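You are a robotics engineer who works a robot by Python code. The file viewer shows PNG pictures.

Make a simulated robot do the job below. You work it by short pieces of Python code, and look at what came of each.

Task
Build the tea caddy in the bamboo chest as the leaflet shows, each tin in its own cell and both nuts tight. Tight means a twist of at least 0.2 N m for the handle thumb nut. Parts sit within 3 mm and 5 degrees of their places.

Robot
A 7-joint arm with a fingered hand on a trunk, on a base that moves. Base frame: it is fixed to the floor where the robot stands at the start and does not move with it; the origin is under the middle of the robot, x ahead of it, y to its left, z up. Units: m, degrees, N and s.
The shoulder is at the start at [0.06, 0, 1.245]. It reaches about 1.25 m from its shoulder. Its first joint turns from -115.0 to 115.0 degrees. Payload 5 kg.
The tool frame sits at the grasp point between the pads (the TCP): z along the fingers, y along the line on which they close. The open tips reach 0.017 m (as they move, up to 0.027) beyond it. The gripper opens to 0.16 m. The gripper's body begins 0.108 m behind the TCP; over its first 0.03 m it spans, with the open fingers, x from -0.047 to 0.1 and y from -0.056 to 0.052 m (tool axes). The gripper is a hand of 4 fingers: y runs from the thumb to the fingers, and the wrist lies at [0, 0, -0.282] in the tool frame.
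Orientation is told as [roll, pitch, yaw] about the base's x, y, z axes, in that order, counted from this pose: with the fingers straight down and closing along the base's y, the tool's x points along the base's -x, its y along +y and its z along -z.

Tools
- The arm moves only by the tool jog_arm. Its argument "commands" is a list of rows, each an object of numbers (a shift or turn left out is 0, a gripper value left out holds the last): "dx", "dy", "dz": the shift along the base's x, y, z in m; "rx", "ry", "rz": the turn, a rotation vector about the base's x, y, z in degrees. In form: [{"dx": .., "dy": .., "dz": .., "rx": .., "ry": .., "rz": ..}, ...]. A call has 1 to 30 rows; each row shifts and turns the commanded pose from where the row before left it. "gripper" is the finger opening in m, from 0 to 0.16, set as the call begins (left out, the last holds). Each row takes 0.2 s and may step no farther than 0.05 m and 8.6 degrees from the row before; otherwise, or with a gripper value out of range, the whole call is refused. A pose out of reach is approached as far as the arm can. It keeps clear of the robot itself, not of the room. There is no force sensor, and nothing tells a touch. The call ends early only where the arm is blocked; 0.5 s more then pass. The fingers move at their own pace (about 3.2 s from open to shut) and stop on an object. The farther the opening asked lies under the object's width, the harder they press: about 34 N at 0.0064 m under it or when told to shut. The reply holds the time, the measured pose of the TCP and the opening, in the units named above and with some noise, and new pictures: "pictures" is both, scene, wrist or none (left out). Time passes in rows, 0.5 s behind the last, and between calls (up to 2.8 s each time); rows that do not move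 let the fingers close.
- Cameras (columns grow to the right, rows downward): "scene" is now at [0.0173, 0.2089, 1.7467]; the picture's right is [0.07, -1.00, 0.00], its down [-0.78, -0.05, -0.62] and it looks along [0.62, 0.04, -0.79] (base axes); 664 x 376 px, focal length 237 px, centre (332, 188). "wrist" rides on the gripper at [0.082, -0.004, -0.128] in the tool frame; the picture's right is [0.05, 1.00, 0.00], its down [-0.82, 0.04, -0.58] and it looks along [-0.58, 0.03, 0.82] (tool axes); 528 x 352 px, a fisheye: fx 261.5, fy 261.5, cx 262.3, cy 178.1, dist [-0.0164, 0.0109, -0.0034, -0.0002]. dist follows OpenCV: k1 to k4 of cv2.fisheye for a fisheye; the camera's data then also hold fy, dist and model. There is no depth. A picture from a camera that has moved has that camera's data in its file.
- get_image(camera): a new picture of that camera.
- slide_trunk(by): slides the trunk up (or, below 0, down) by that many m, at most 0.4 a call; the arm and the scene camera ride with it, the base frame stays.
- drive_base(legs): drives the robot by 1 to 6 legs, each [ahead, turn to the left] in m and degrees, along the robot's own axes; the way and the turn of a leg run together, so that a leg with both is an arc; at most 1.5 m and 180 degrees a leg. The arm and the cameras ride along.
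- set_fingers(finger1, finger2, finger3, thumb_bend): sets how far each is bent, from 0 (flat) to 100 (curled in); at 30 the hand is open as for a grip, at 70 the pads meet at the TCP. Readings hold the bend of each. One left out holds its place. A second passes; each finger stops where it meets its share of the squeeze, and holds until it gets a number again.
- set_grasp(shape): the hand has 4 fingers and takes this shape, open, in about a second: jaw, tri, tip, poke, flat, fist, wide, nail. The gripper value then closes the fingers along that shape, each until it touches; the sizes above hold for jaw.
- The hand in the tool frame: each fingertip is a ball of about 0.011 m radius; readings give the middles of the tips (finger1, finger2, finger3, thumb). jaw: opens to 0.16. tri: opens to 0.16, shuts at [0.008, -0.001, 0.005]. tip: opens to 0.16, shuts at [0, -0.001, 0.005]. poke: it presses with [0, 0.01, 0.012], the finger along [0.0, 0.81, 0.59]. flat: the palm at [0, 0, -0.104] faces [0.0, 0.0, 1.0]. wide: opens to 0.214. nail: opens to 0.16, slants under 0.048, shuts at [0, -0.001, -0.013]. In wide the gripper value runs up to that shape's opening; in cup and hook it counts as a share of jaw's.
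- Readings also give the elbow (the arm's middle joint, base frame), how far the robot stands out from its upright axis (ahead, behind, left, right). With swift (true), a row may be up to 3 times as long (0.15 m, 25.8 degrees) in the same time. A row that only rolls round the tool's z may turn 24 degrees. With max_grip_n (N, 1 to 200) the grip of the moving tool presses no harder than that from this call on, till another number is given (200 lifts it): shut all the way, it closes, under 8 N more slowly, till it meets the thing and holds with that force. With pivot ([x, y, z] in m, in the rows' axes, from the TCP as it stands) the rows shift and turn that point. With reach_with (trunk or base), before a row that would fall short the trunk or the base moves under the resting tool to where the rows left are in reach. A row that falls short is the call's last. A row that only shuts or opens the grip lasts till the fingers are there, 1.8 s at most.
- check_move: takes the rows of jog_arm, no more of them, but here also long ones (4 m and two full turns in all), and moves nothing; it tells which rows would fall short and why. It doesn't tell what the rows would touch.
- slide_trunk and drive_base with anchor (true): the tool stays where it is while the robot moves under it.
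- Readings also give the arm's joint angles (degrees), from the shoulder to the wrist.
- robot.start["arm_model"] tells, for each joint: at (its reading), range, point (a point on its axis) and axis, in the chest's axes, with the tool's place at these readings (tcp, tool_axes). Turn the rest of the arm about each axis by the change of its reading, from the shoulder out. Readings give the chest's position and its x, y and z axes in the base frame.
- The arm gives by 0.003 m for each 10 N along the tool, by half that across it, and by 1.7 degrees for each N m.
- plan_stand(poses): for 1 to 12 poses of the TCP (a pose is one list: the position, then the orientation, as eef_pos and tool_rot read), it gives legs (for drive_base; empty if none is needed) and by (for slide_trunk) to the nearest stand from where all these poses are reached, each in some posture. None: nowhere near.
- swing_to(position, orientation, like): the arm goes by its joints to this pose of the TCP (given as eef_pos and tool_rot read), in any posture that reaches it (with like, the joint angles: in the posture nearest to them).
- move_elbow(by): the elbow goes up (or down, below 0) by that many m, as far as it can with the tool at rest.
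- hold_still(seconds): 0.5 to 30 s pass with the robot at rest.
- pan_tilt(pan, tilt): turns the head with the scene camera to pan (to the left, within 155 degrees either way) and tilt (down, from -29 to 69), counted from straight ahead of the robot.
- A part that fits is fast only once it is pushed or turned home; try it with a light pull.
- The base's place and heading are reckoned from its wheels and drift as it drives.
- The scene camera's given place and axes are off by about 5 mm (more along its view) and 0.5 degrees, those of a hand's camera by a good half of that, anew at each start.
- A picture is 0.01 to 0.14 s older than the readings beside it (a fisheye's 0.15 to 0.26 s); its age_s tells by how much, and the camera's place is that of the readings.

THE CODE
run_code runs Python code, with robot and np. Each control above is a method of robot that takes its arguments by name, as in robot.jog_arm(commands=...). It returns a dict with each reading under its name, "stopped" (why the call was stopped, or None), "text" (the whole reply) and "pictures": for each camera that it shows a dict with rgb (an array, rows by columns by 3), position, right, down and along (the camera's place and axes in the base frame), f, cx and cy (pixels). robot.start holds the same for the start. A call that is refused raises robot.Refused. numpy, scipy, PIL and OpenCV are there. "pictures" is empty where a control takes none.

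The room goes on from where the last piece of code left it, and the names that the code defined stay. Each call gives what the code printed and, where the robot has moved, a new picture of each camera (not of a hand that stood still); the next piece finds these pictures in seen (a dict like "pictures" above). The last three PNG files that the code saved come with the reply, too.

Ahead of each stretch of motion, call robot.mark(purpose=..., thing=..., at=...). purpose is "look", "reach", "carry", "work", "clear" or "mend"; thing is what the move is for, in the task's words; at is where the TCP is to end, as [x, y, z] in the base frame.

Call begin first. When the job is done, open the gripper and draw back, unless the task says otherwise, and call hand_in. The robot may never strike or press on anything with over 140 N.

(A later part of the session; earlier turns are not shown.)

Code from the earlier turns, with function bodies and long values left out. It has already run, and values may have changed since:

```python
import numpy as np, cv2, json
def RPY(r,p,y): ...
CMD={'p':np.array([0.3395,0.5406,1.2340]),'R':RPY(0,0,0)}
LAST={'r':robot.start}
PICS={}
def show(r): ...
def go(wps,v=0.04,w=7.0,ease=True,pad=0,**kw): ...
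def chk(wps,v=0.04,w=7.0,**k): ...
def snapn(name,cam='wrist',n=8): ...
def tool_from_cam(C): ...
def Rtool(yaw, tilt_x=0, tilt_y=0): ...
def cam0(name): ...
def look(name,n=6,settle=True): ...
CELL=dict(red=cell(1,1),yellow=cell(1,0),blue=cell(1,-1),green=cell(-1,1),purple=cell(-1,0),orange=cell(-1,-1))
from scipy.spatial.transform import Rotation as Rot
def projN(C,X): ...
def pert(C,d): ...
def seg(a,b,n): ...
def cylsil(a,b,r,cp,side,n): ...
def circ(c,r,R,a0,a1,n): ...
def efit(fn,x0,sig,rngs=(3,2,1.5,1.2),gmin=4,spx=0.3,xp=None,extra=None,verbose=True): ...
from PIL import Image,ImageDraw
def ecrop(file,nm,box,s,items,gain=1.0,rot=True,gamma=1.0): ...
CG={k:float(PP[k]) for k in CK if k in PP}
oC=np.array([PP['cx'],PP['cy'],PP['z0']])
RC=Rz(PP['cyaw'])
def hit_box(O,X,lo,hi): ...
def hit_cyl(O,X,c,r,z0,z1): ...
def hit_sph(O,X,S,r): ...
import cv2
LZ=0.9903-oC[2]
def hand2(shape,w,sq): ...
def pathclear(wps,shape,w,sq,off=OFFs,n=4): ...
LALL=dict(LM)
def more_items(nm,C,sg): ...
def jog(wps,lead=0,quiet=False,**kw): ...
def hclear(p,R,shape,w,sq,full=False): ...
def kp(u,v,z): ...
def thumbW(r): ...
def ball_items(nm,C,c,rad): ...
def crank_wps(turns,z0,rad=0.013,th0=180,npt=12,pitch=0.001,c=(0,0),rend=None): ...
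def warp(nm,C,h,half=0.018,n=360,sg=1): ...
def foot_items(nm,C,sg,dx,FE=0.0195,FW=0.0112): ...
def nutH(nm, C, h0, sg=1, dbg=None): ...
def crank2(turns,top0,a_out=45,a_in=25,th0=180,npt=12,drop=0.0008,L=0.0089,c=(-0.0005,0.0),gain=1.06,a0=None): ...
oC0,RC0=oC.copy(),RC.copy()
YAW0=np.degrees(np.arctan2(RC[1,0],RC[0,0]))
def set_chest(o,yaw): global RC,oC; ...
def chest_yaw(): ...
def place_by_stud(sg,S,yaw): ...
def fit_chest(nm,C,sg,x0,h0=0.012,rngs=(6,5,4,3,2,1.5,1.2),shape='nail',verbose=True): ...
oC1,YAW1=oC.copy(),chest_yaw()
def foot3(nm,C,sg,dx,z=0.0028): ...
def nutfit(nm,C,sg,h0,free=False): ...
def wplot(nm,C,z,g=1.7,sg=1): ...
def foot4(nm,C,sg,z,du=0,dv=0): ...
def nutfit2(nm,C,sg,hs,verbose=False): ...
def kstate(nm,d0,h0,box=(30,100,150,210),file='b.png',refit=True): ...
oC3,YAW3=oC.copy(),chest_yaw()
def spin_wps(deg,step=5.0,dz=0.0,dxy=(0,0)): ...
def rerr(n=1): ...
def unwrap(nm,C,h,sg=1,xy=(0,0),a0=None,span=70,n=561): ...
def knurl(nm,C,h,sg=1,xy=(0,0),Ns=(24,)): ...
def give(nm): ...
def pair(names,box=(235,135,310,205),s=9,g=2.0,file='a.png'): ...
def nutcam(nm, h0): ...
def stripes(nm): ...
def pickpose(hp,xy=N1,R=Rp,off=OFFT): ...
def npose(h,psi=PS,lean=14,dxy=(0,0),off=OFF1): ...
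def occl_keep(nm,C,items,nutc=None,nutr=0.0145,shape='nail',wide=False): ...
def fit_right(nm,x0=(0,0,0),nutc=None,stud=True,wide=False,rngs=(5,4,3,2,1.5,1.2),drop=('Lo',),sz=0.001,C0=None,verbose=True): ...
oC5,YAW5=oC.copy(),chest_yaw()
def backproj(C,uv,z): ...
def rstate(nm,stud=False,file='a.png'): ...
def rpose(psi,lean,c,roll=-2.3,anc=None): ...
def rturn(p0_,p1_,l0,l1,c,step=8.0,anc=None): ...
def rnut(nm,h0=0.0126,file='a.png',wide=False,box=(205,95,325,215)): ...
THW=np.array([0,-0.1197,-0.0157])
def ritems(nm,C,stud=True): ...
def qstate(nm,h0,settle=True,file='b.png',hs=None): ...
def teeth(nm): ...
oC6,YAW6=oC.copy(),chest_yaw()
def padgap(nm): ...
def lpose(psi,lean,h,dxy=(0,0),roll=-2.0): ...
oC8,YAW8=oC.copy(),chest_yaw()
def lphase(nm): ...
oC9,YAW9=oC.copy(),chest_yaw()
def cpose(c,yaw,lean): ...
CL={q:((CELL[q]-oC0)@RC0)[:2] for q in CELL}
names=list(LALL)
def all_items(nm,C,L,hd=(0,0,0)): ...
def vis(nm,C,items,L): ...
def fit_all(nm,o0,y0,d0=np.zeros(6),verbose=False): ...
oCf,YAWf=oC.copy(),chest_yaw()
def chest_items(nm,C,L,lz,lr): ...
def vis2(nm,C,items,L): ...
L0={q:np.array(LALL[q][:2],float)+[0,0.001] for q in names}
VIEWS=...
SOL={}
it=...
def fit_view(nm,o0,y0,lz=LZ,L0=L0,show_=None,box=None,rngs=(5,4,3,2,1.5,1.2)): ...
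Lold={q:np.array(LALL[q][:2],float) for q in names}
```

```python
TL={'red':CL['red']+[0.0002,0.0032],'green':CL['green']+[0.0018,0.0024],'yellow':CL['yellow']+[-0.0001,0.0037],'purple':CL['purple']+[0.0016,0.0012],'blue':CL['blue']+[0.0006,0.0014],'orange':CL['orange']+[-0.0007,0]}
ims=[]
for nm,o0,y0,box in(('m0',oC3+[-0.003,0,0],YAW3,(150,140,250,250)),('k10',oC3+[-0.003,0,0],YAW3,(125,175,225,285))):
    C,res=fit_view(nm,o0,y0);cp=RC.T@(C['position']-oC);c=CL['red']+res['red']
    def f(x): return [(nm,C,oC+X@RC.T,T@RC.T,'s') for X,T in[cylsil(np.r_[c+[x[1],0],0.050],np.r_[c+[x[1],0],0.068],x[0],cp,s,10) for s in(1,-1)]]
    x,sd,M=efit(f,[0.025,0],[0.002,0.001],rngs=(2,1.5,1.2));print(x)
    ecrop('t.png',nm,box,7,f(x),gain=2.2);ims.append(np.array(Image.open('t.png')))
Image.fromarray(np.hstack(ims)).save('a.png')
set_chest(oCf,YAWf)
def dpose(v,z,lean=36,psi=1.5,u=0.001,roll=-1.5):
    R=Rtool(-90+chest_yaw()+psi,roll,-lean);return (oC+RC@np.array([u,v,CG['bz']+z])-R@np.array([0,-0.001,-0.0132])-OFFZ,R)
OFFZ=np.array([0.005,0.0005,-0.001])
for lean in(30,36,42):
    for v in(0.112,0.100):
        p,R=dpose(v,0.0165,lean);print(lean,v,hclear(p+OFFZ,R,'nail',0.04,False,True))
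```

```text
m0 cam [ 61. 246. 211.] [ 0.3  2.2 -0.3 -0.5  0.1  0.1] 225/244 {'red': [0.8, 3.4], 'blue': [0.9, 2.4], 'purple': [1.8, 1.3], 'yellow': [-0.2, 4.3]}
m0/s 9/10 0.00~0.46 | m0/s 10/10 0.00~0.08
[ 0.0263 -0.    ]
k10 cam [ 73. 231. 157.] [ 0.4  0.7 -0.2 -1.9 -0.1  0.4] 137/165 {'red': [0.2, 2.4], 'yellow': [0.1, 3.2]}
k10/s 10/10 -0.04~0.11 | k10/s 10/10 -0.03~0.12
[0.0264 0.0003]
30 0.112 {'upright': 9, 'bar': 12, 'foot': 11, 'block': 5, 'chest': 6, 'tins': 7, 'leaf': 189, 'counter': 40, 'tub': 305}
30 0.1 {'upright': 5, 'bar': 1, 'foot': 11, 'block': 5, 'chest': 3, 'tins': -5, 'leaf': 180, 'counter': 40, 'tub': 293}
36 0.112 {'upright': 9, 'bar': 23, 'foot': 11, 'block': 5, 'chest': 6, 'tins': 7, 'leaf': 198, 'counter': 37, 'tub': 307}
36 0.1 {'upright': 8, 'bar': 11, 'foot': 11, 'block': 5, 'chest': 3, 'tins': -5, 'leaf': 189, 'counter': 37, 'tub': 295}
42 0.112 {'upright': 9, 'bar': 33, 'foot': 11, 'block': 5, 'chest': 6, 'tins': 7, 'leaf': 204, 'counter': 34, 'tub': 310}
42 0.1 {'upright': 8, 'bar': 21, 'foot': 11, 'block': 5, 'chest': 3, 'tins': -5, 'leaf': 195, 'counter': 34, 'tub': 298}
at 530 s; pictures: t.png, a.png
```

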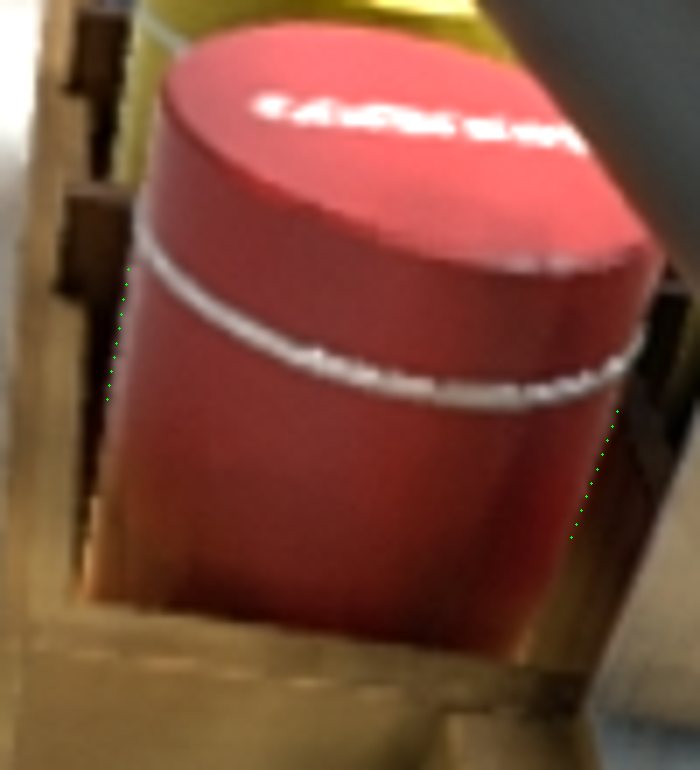

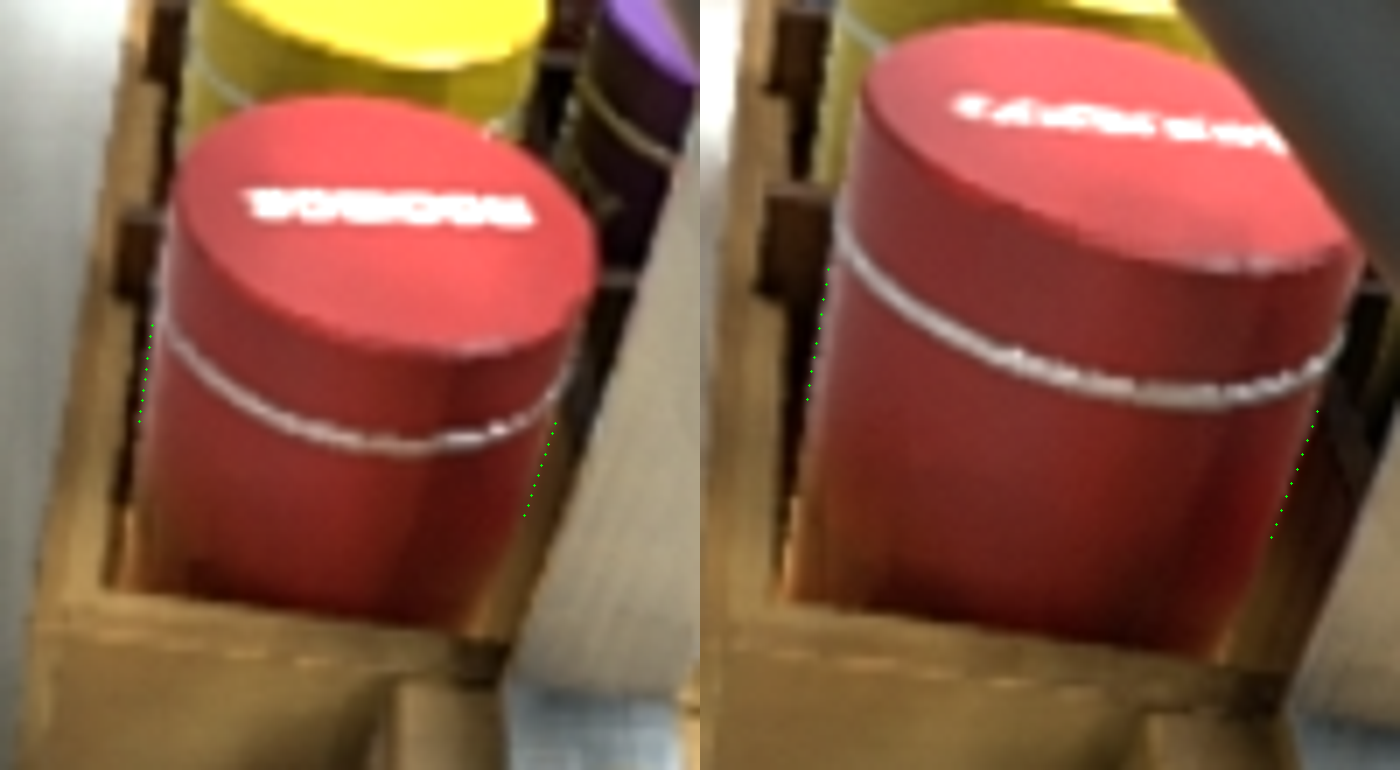

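```python
TR=0.02635
wps=[dpose(0.165,0.135,14),dpose(0.155,0.07,30),dpose(0.128,0.028,36),dpose(0.112,0.0185,36)]
print(pathclear(wps[:1],'nail',0.16,False,off=OFFZ),pathclear(wps[:2],'nail',0.11,False,off=OFFZ),pathclear(wps[:3],'nail',0.06,False,off=OFFZ),pathclear(wps,'nail',0.039,False,off=OFFZ));chk(wps)
robot.mark(purpose='mend',thing='red and green tins: back to the middles of their cells',at=dpose(0.1003,0.016)[0].round(4).tolist())
r=go(wps,v=0.016,w=4,gripper=0.039)
look('y1',n=10);show(LAST['r'])
it,x=fit_chest('y1',cam0('y1'),1,[0,0,0],h0=0.0085,rngs=(5,4,3,2,1.5,1.2));Cc=it[0][1]
pt,Rt=tool_from_cam(Cc);tp=np.array(PICS['y1']['reading']['fingertips']);W=(pt+tp@Rt.T-oC)@RC-[0,0,CG['bz']];print(np.round(W*1000,1)[[1,3]].tolist(),pt-CMD['p'])
ecrop('a.png','y1',(130,40,400,320),4,it+more_items('y1',Cc,1),gain=1.7)
```

```text
[('upright', 86)] [('upright', 68), ('tins', 60)] [('upright', 55), ('upright', 45), ('block', 20)] [('upright', 51), ('upright', 41), ('block', 15), ('block', 6)]
5 every row is in reach
fingertips at the last pose, as now bent (base frame): [[0.833, 0.126, 0.951], [0.798, 0.091, 0.951], [0.831, 0.078, 0.986], [0.614, 0.097, 0.949]]
t 533.3 pos [0.7063, 0.0965, 0.9542] rot [1.4, -36.1, -92.6] w 0.0371 | err mm [ 0.8  2.8 -1.8] | q [-7.3, 51.0, 20.5, 97.1, -55.2, 66.0, 63.2] | stopped None
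t 533.8 pos [0.7063, 0.0965, 0.9543] rot [1.3, -36.0, -92.4] w 0.0371 | err mm [ 0.8  2.8 -1.7] | q [-7.3, 51.0, 20.5, 97.1, -55.2, 66.0, 63.2] | stopped None
y1/te 8/14 -0.30~0.60 | y1/be 11/14 0.09~0.20 | y1/t+ 11/11 -0.13~0.15 | y1/v+ 12/12 0.54~0.44 | y1/wb+ 5/7 0.28~0.26 | y1/wv+ 10/10 -0.56~0.15 | y1/t- 13/13 0.50~0.29 | y1/v- 12/12 -0.20~0.72 | y1/wb- 11/11 -0.08~0.22 | y1/wv- 10/10 1.04~0.07
shift [ 0.94  0.69 -0.17 -2.16 -0.59  0.18] oC [ 0.7013 -0.009   0.9011] yaw -4.11
[[30.6, 112.5, 15.9], [-30.8, 110.0, 16.2]] [ 0.0048  0.0007 -0.0028]
at 534 s; pictures: scene, wrist, a.png
```

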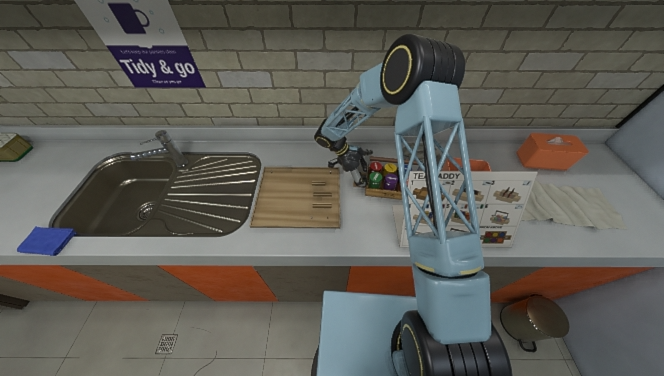

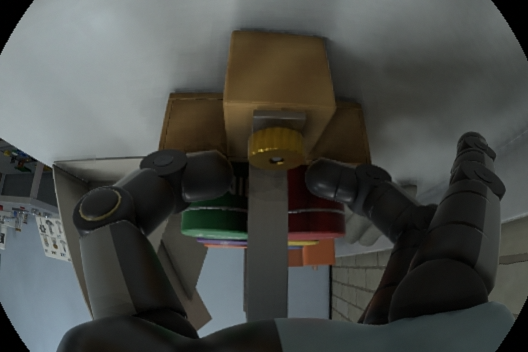

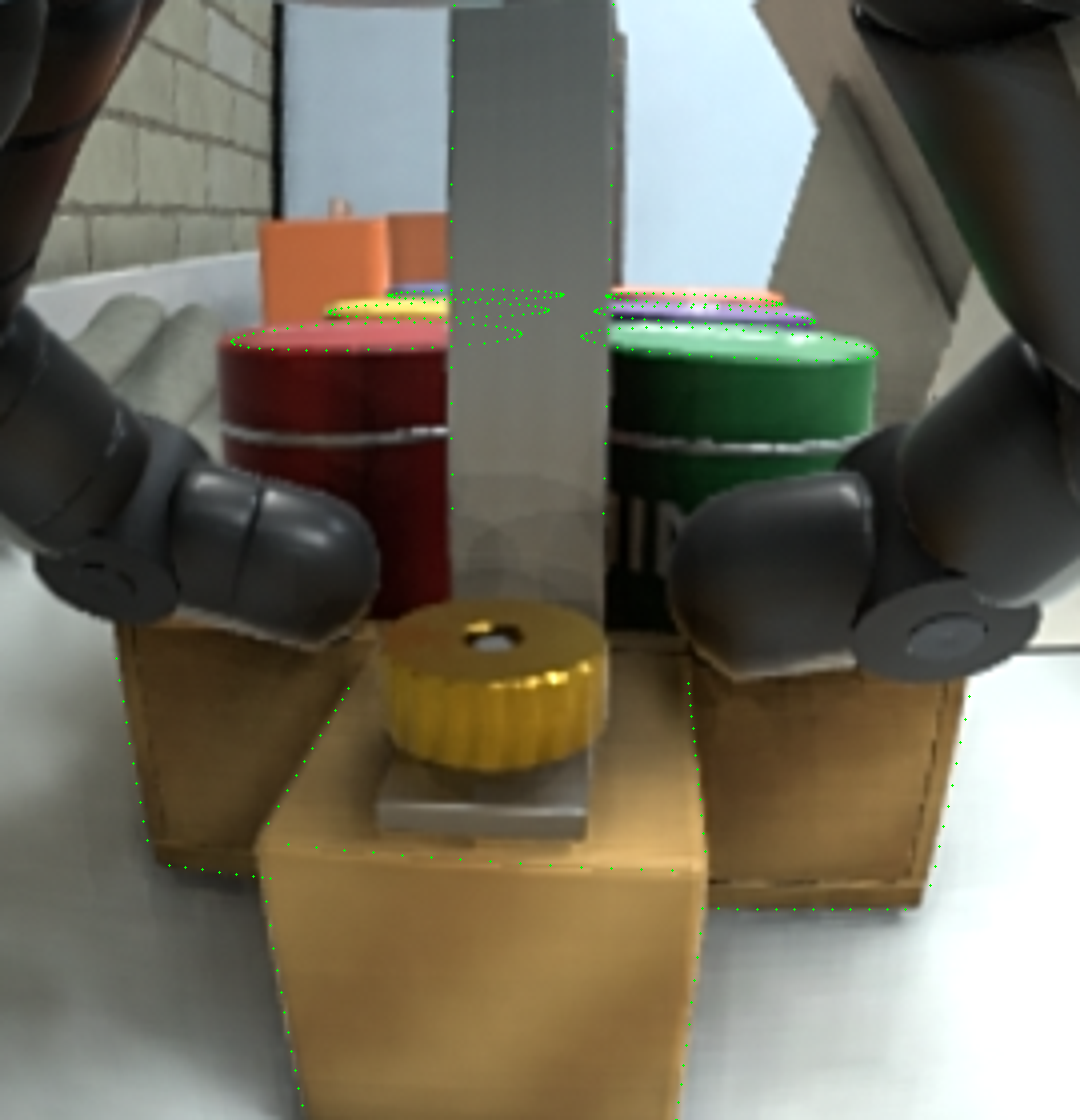

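```python
AN=np.array([0,-0.001,-0.0132]);c0=CMD['p']+CMD['R']@AN;R0_=CMD['R'].copy();CY1=Cc;oCy,YAWy=oC.copy(),chest_yaw()
def ypose(dv,dz,dpsi,du=0.0008):
    R=Rot.from_euler('z',dpsi,degrees=True).as_matrix()@R0_;return (c0+RC@np.array([du,dv,dz])-R@AN,R)
r=jog([ypose(-0.0035,0,-2),ypose(-0.007,0,-3.6),ypose(-0.009,-0.0003,-3.6),ypose(-0.0105,-0.0007,-3.6),ypose(-0.0116,-0.001,-3.6)])
snapn('y2',n=8)
r=jog([ypose(-0.006,0,-3.6),ypose(0.0,0.002,-2)]);look('y3',n=10);show(LAST['r'])
def tin_items(nm,C,c,lab,sx):
    cp=RC.T@(C['position']-oC);a0=np.degrees(np.arctan2(cp[1]-c[1],cp[0]-c[0]));it=[]
    for X,T in[cylsil(np.r_[c,0.079],np.r_[c,0.087],TR,cp,sx,6),circ((c[0],c[1],0.0768),TR,np.eye(3),a0-(10 if sx>0 else 60),a0+(60 if sx>0 else 10),14)]: it.append((nm,C,oC+X@RC.T,T@RC.T,lab))
    return it
for nm in('y2','y3'):
    set_chest(oCy,YAWy);it,x=fit_chest(nm,cam0(nm),1,[0,0,0],h0=0.0085,rngs=(4,3,2,1.5,1.2),verbose=False);Cc=it[0][1]
    pt,Rt=tool_from_cam(Cc);tp=np.array(PICS[nm]['reading']['fingertips']);W=(pt+tp@Rt.T-oC)@RC-[0,0,CG['bz']];print(np.round(W*1000,1)[[1,3]].tolist());SOL[nm]=(oC.copy(),chest_yaw(),Cc)
SOL['y1']=(oCy,YAWy,CY1)
# tins seen in a plane across the chest, through their near sides
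def plane(nm,v,n=(700,330)):
    o,y,C=SOL[nm];set_chest(o,y);U,Z=np.meshgrid(np.linspace(0.07,-0.07,n[0]),np.linspace(0.106,0.04,n[1]));X=oC+np.stack([U.ravel(),np.full(U.size,v),Z.ravel()],1)@RC.T
    uv=projN(C,X).astype(np.float32);return np.clip(cv2.remap(np.asarray(PICS[nm]['rgb'],np.float32),uv[:,0].reshape(U.shape),uv[:,1].reshape(U.shape),cv2.INTER_CUBIC)*1.8,0,255).astype(np.uint8)
Image.fromarray(np.vstack([plane(n,0.08) for n in('y1','y2','y3')])).save('a.png')
```

```text
t 535.7 pos [0.7061, 0.0842, 0.9532] rot [1.4, -36.1, -95.9] w 0.0371 | err mm [ 1.1  2.2 -1.8] | q [-6.7, 51.3, 20.0, 96.3, -53.6, 66.7, 64.0] | stopped None
t 536.5 pos [0.707, 0.0962, 0.9551] rot [1.4, -36.2, -94.4] w 0.0388 | err mm [ 1.   2.6 -2.9] | q [-7.5, 51.2, 20.2, 96.1, -53.8, 66.8, 63.5] | stopped None
t 537.0 pos [0.7072, 0.0958, 0.9548] rot [1.4, -36.2, -94.4] w 0.0386 | err mm [ 1.2  2.2 -3.2] | q [-7.5, 51.2, 20.2, 96.1, -53.8, 66.8, 63.5] | stopped None
shift [-0.16  0.06 -0.31 -1.41 -0.4   0.26] oC [ 0.7004 -0.0088  0.9011] yaw -4.42
[[31.9, 99.6, 15.2], [-29.6, 100.4, 15.5]]
shift [ 1.79  0.58 -0.26 -1.72 -0.54  0.25] oC [ 0.7025 -0.0083  0.9011] yaw -4.37
[[31.2, 111.7, 16.6], [-30.2, 111.0, 17.0]]
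at 537 s; pictures: scene, wrist, a.png
```

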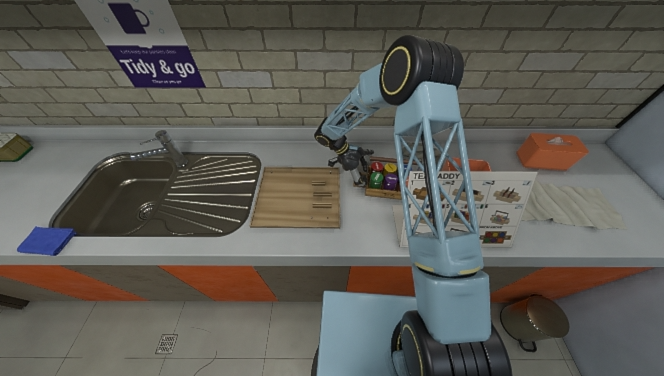

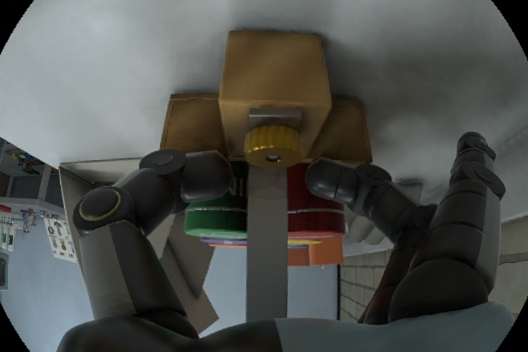

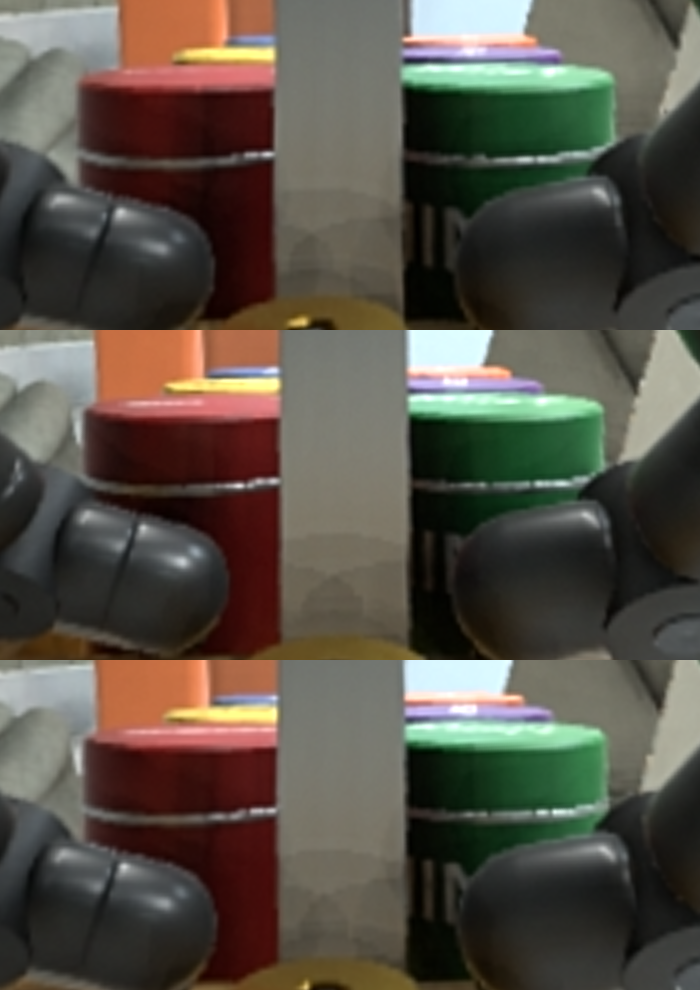

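```python
set_chest(oCf,YAWf)
Rw=Rtool(-90+chest_yaw(),-2,0)
def tpose(u,v,z,R=Rw): return (oC+RC@np.array([u,v,CG['bz']+z])-R@THW-OFFZ,R)
wps=[dpose(0.128,0.045,34),dpose(0.15,0.075,24,u=0.03),tpose(0.0,0.15,0.085,Rtool(-90+chest_yaw(),-2,-8))]
print(pathclear(wps[:1],'nail',0.06,False,off=OFFZ),pathclear(wps[:2],'nail',0.09,False,off=OFFZ),pathclear(wps,'nail',0.16,False,off=OFFZ)[2:],wps[-1][0])
robot.mark(purpose='mend',thing='yellow tin: back to the middle of its cell',at=tpose(0.056,0.03,0.016)[0].round(4).tolist())
r=go(wps,v=0.014,w=4,gripper=0.16)
r=robot.set_grasp(shape='wide');show(r)
r=robot.set_fingers(finger1=45,finger2=45,finger3=45);show(r);print(r['fingertips'],r['bend'])
snapn('y4',n=10)
L1={q:CL[q].copy() for q in names};L1['yellow']=TL['yellow'];L1['green']=CL['green']+[0.002,-0.0005];L1['purple']=TL['purple'];L1['blue']=TL['blue']
C,res=fit_view('y4',oCf,YAWf,L0=L1,show_='a.png',box=(40,60,260,330))
```

```text
[('tins', 13)] [('chest', 17), ('tins', 30)] [('bar', 29)] [0.8259 0.1296 1.0218]
t 540.0 pos [0.8263, 0.1334, 1.0187] rot [1.9, -8.1, -93.7] w 0.16 | err mm [ 0.4  3.8 -3.1] | q [7.7, 51.7, 33.5, 82.1, -40.3, 59.4, 42.0] | stopped None
t 540.9 pos [0.8263, 0.1329, 1.0188] rot [2.0, -8.1, -93.6] w 0.2137 | err mm [ 0.4  3.3 -3. ] | q [7.7, 51.6, 33.5, 82.2, -40.4, 59.3, 42.0] | stopped None
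t 542.2 pos [0.8263, 0.133, 1.0187] rot [2.0, -8.1, -93.6] w 0.1814 | err mm [ 0.4  3.4 -3.1] | q [7.7, 51.6, 33.5, 82.2, -40.4, 59.3, 42.0] | stopped None
[[0.0296, 0.0724, 0.0082], [0.0005, 0.0728, 0.0079], [-0.0304, 0.0723, 0.0081], [0.0005, -0.1188, -0.0172]] [39.0, 39.0, 39.0, 0.0]
y4 cam [107. 244. 231.] [ 0.6  1.9 -0.2 -0.3  0.2  0.2] 249/259 {'green': [1.4, -2.3], 'red': [0.5, -1.8], 'orange': [-0.4, 0.9], 'blue': [0.7, 2.0], 'purple': [1.5, 1.7], 'yellow': [-0.3, 4.2]}
at 542 s; pictures: scene, wrist, a.png
```

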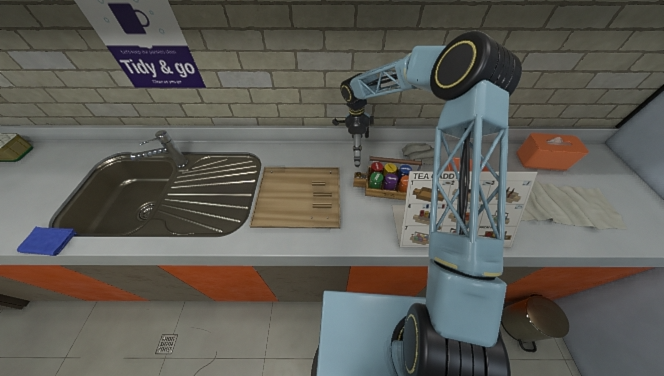

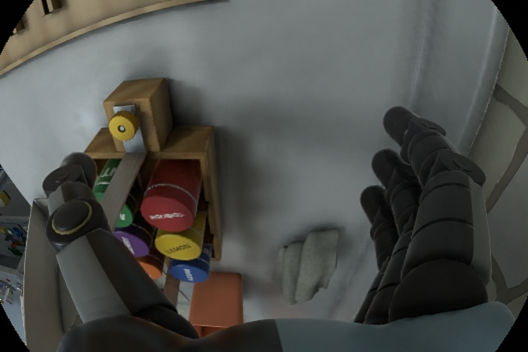

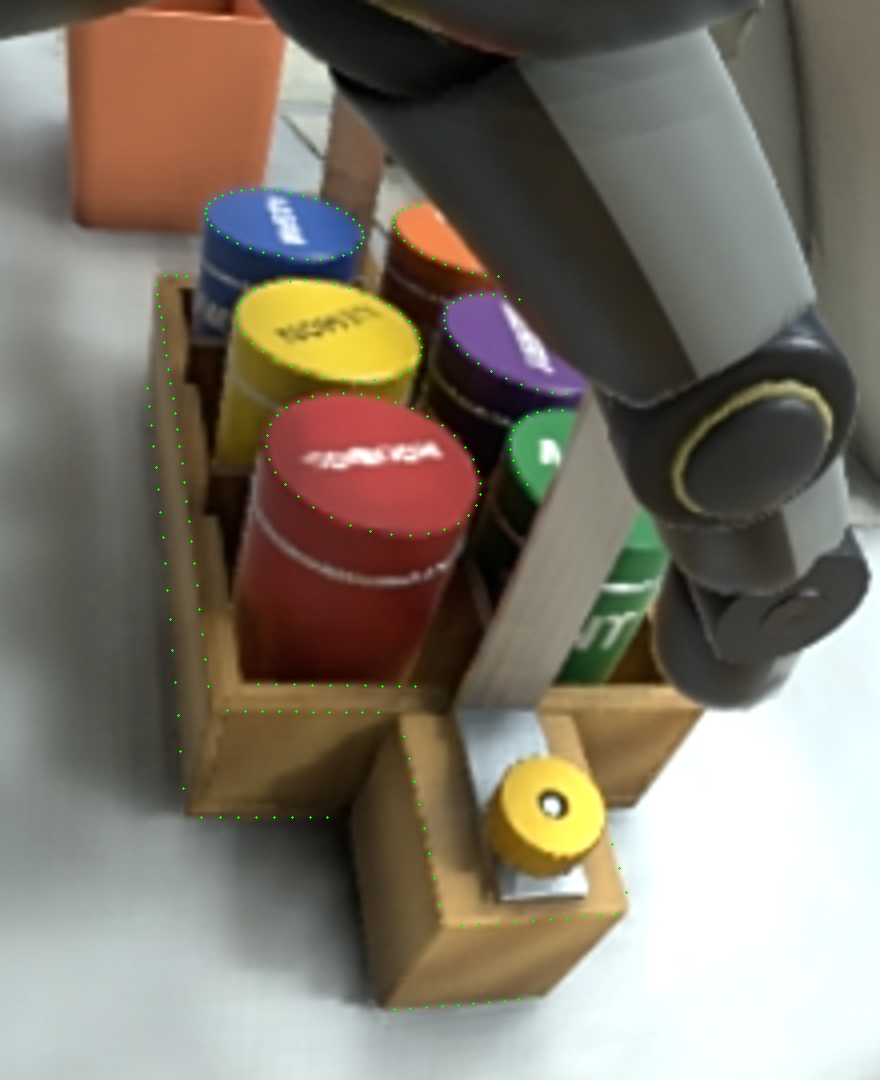

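```python
import inspect
set_chest(oCf,YAWf)
snapn('z0',n=8)
C,res=fit_view('z0',oCf,YAWf,L0=L1,show_='a.png',box=(130,40,400,300))
P=snapn('zs',cam='scene',n=6)
Image.fromarray(np.clip(P['rgb'],0,255).astype(np.uint8)).resize((1328,752),Image.BICUBIC).save('b.png')
Image.fromarray(np.clip(PICS['z0']['rgb']*1.4,0,255).astype(np.uint8)).resize((1056,704),Image.BICUBIC).rotate(180).save('c.png')
print(L1,THW,CG,LZ)
```

```text
z0 cam [107. 244. 231.] [ 0.5  1.9 -0.2 -0.3  0.2  0.2] 247/259 {'green': [1.4, -2.4], 'red': [0.5, -1.8], 'orange': [-0.5, 0.8], 'blue': [0.7, 2.0], 'purple': [1.5, 1.6], 'yellow': [-0.3, 4.2]}
{'green': array([-0.0295,  0.0626]), 'red': array([0.0315, 0.0631]), 'orange': array([-0.0315, -0.0631]), 'blue': array([ 0.0321, -0.0617]), 'purple': array([-0.0299,  0.0012]), 'yellow': array([0.0314, 0.0037])} [ 0.     -0.1197 -0.0157] {'a': 0.10015426138478259, 'b': 0.06865925141346946, 't': 0.007939103977275073, 'H': 0.04565851913954413, 'bl': 0.15586631338622947, 'bw': 0.02337113046311915, 'bz': 0.04602072972598309, 'sd': 0.1388, 'sh': 0.016, 'sr': 0.0029} 0.08915591784548971
at 542 s; pictures: a.png, b.png, c.png
```

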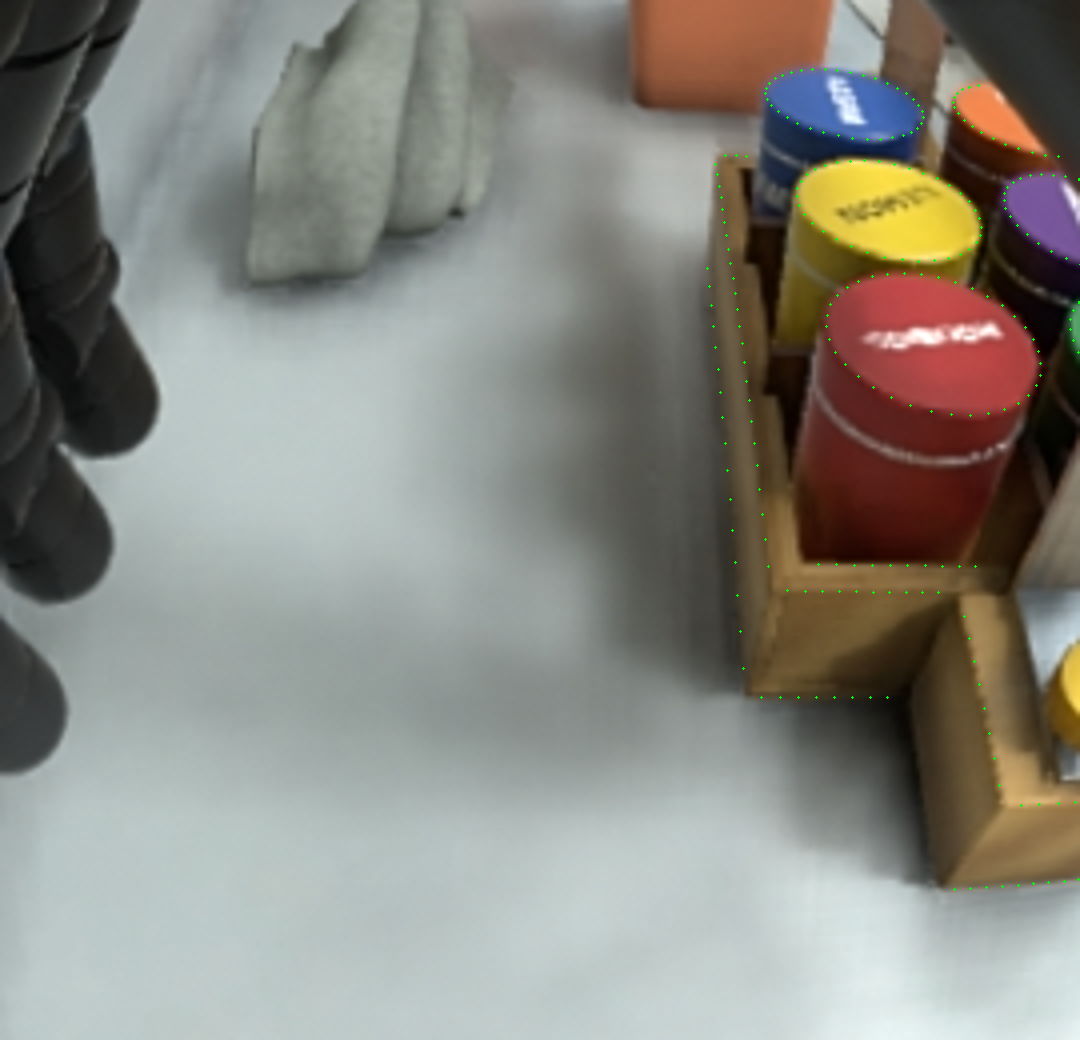

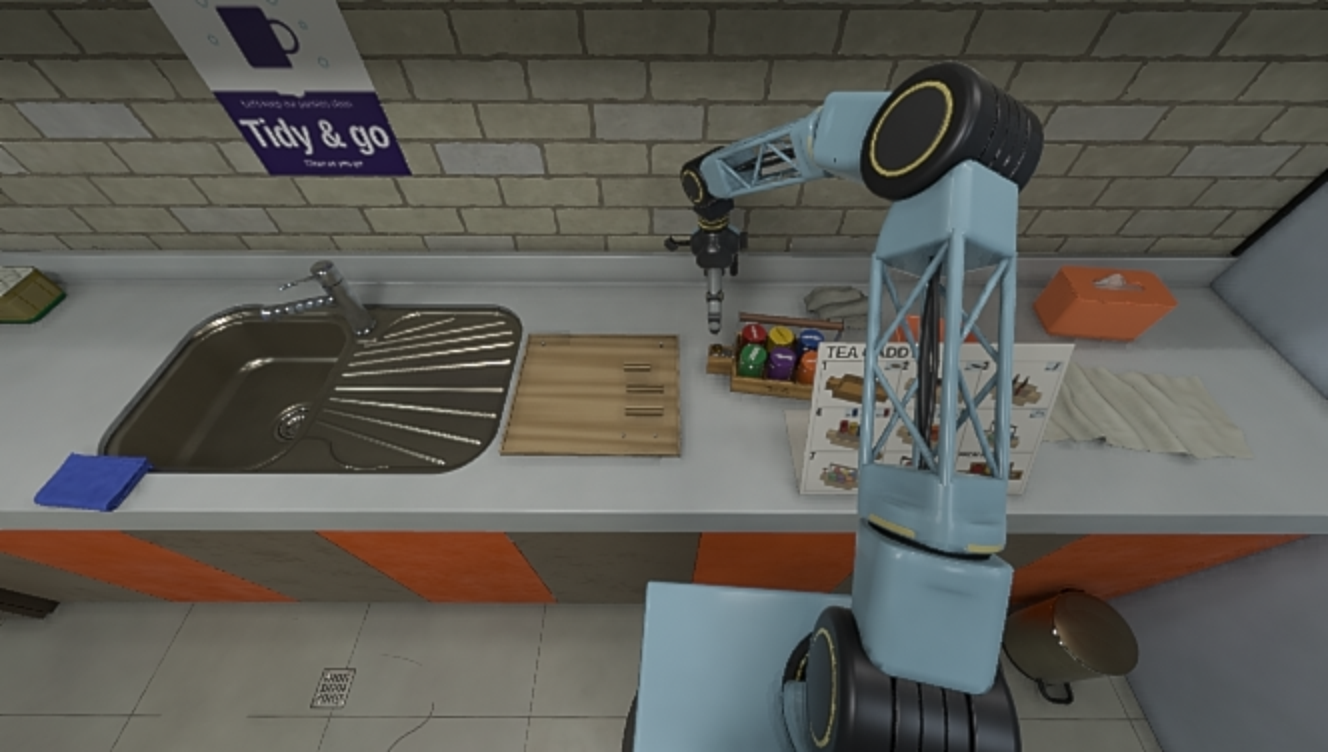

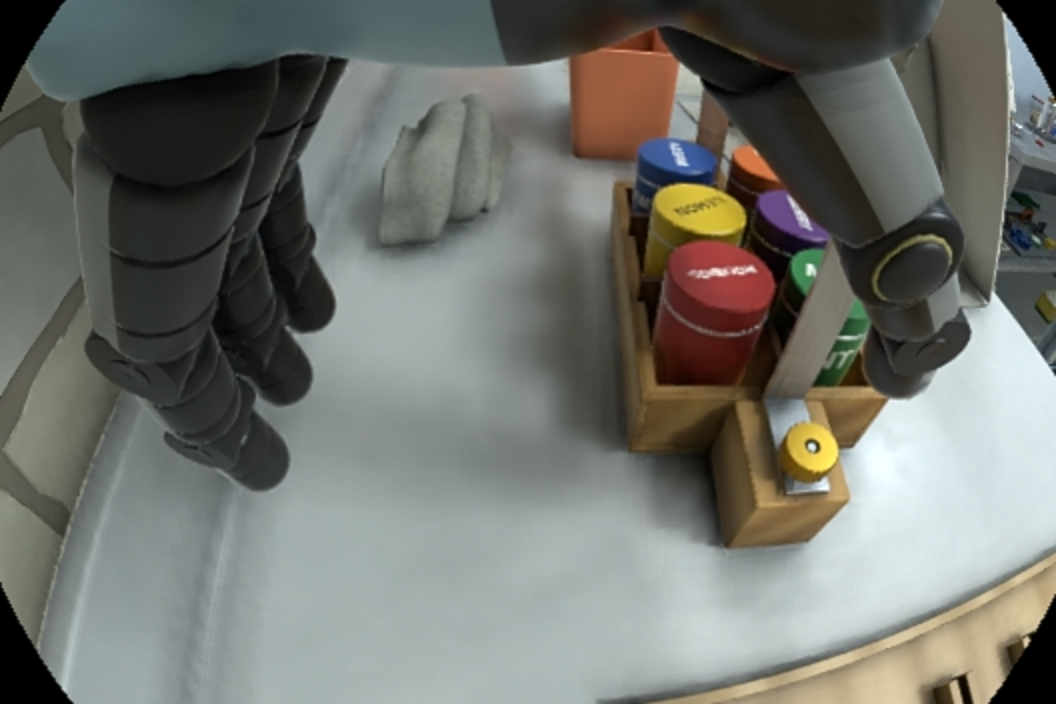

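```python
set_chest(oCf+np.array([0.0005,0.001,0]),YAWf)
wps=[tpose(0.055,0.118,0.075),tpose(0.08,0.07,0.048),tpose(0.078,0.040,0.028),tpose(0.070,0.0315,0.019)]
robot.mark(purpose='mend',thing='yellow tin',at=[float(x) for x in wps[-1][0]])
r=go(wps,v=0.02,w=5)
look('z1',n=8)
C,res=fit_view('z1',oCf,YAWf,L0=L1,show_='a.png',box=(0,40,270,300))
Image.fromarray(np.clip(PICS['z1']['rgb']*1.4,0,255).astype(np.uint8)).resize((1056,704),Image.BICUBIC).rotate(180).save('c.png')
print(LAST['r']['text'])
```

```text
t 544.7 pos [0.8908, 0.0141, 0.9571] rot [0.5, 0.0, -94.7] w 0.1691 | err mm [2.6 4.9 1.4] | q [18.5, 61.5, 36.0, 71.8, -37.8, 57.8, 27.6] | stopped None
z1 cam [184. 112. 179.] [ 1.7  2.4  0.  -2.9  0.4  0.6] 112/165 {'red': [1.4, -1.0], 'orange': [0.5, 0.9], 'purple': [2.4, 2.2], 'yellow': [1.8, 3.8]}
time: 545.2
eef_pos: [0.8905, 0.0138, 0.957]
tool_rot: [0.3, -0.2, -94.8]
width: 0.1687
shape: fingers
bend: [45.0, 45.0, 45.0, 0.0]
fingertips: [[0.0288, 0.0613, 0.0059], [0.0002, 0.061, 0.0062], [-0.0302, 0.061, 0.0057], [0.0005, -0.1188, -0.0172]]
joint angles: [18.4, 61.6, 36.0, 71.7, -37.7, 58.0, 27.6]
elbow: [0.5009, -0.1195, 1.4503]
trunk travel left (down, up): [-0.6, 0.39]
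robot x, y, heading: [0.0024, -0.0001, -0.3]
stands out: [0.984, 0.31, 0.35, 0.35]
chest position: [0.0001, 0.0006, 1.2459]
chest axes: [[1.0, 0.0, -0.0002], [0.0, 1.0, -0.0003], [0.0002, 0.0003, 1.0]]
head pan, tilt: [3.8, 51.9]
at 545 s; pictures: scene, wrist, a.png, c.png
```

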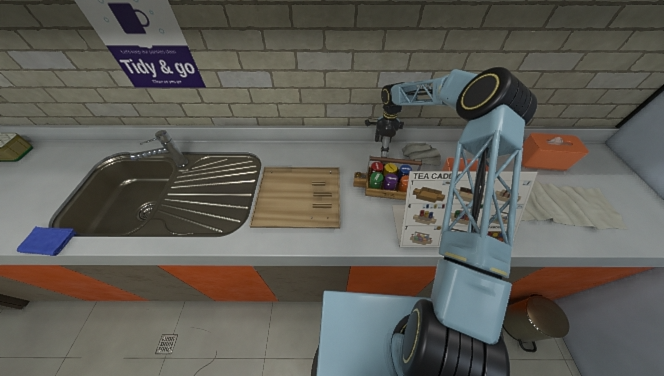

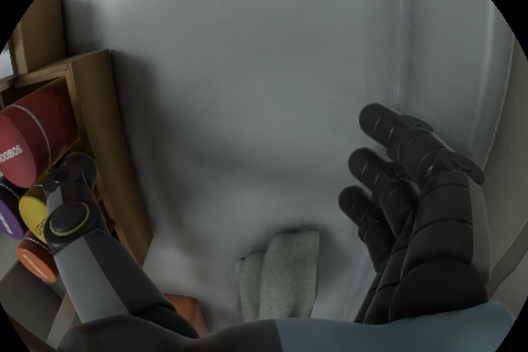

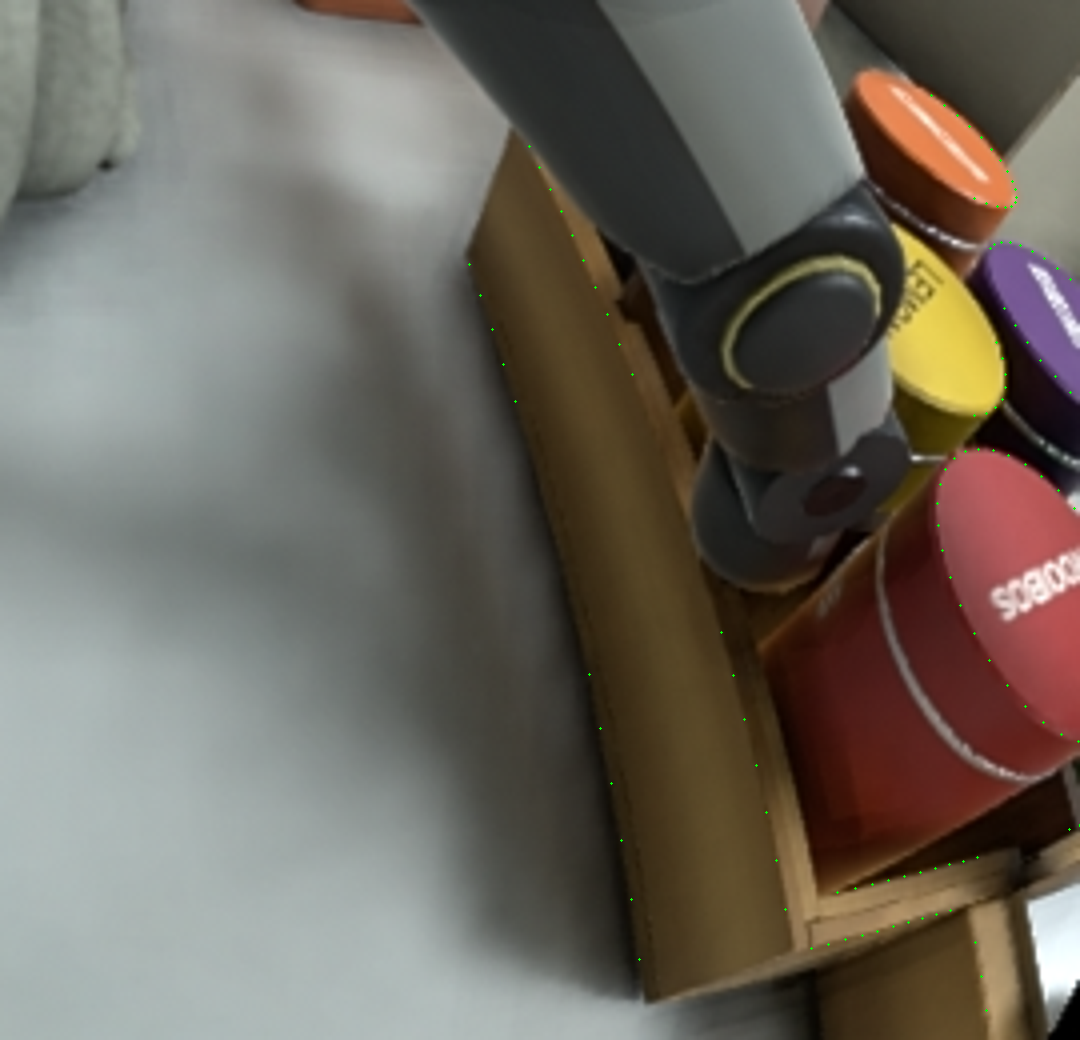

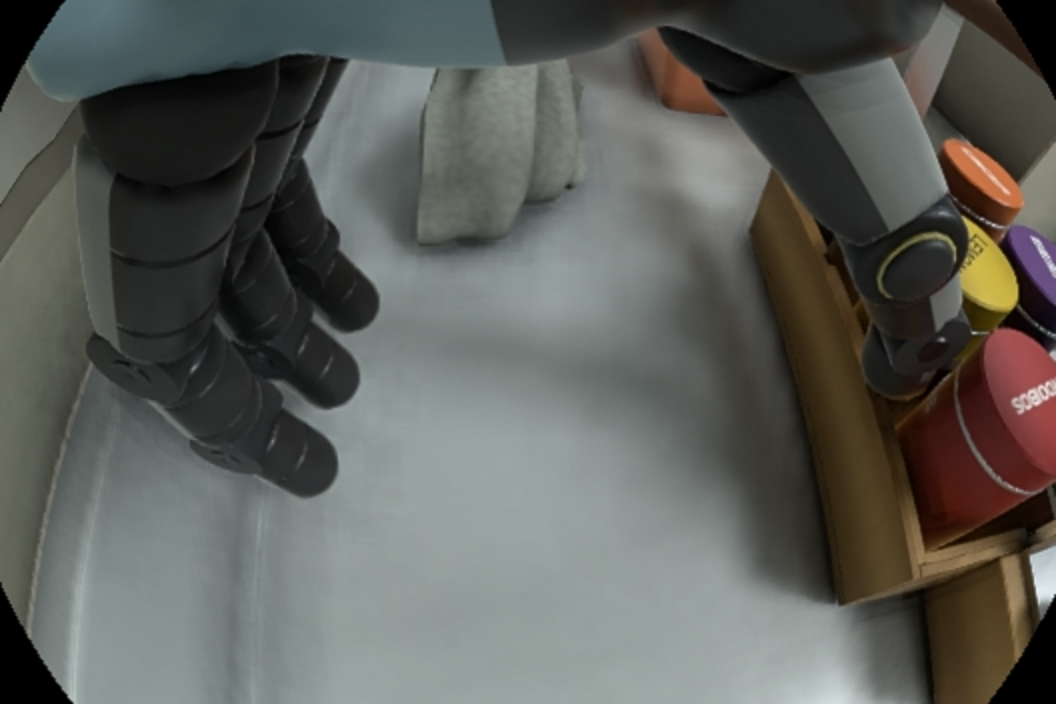

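```python
def rerr(r,R): return np.degrees(Rot.from_matrix(RPY(*r['tool_rot'])@R.T).as_rotvec())
for nm in ['y1','y2','y3','y4','z1']:
    if nm in PICS:
        P=PICS[nm];r=P['reading'];print(nm,np.round((np.array(r['eef_pos'])-P['cmd'][0])*1000,1),np.round(rerr(r,P['cmd'][1]),2),r.get('robot x, y, heading'),r['joint angles'])
print(CMD['R'],RPY(*LAST['r']['tool_rot']))
print(robot.start.get('robot x, y, heading'))
```

```text
y1 [ 0.8  2.8 -1.7] [ 0.01  0.16 -0.07] [0.0024, -0.0001, -0.3] [-7.3, 51.0, 20.5, 97.1, -55.2, 66.0, 63.2]
y2 [ 1.1  2.2 -1.8] [-0.09  0.09  0.09] [0.0024, -0.0001, -0.3] [-6.7, 51.3, 20.0, 96.3, -53.6, 66.7, 64.0]
y3 [ 1.2  2.2 -3.2] [-0.19  0.1  -0.01] [0.0024, -0.0001, -0.3] [-7.5, 51.2, 20.2, 96.1, -53.8, 66.8, 63.5]
y4 [ 0.4  3.4 -3.1] [-0.1   0.01  0.35] [0.0024, -0.0001, -0.3] [7.7, 51.6, 33.5, 82.2, -40.4, 59.3, 42.0]
z1 [2.3 4.6 1.3] [-0.07  1.71 -0.86] [0.0024, -0.0001, -0.3] [18.4, 61.6, 36.0, 71.7, -37.7, 58.0, 27.6]
[[ 0.0688  0.997   0.0348]
 [ 0.9976 -0.0688 -0.0024]
 [ 0.      0.0349 -0.9994]] [[ 0.0837  0.9965  0.0049]
 [ 0.9965 -0.0837 -0.0039]
 [-0.0035  0.0052 -1.    ]]
[0.0024, -0.0001, -0.3]
at 545 s; pictures: none, as the robot has not moved
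```

```python
C,res=fit_view('z1',oCf,YAWf,L0=L1)
pt,Rt=tool_from_cam(C)
th=(pt+Rt@THW-oC)@RC;print('thumb ball chest frame',np.round(th*1000,1),'above rim',round((th[2]-CG['bz'])*1000,1))
im=np.clip(255*(np.clip(PICS['z1']['rgb']*2.2,0,255)/255)**0.8,0,255).astype(np.uint8)
Image.fromarray(im).crop((0,110,140,260)).resize((1120,1200),Image.BICUBIC).rotate(180).save('a.png')
P=snapn('zs',cam='scene',n=10)
Image.fromarray(np.clip(P['rgb']*1.3,0,255).astype(np.uint8)).crop((345,100,445,200)).resize((1000,1000),Image.BICUBIC).save('b.png')
im=np.clip(255*(np.clip(PICS['z0']['rgb']*1.6,0,255)/255)**0.8,0,255).astype(np.uint8)
Image.fromarray(im).crop((0,110,140,260)).resize((1120,1200),Image.BICUBIC).rotate(180).save('c.png')
```

```text
z1 cam [184. 112. 179.] [ 1.7  2.4  0.  -2.9  0.4  0.6] 112/165 {'red': [1.4, -1.0], 'orange': [0.5, 0.9], 'purple': [2.4, 2.2], 'yellow': [1.8, 3.8]}
thumb ball chest frame [70.7 34.3 67.2] above rim 21.2
at 545 s; pictures: a.png, b.png, c.png
```

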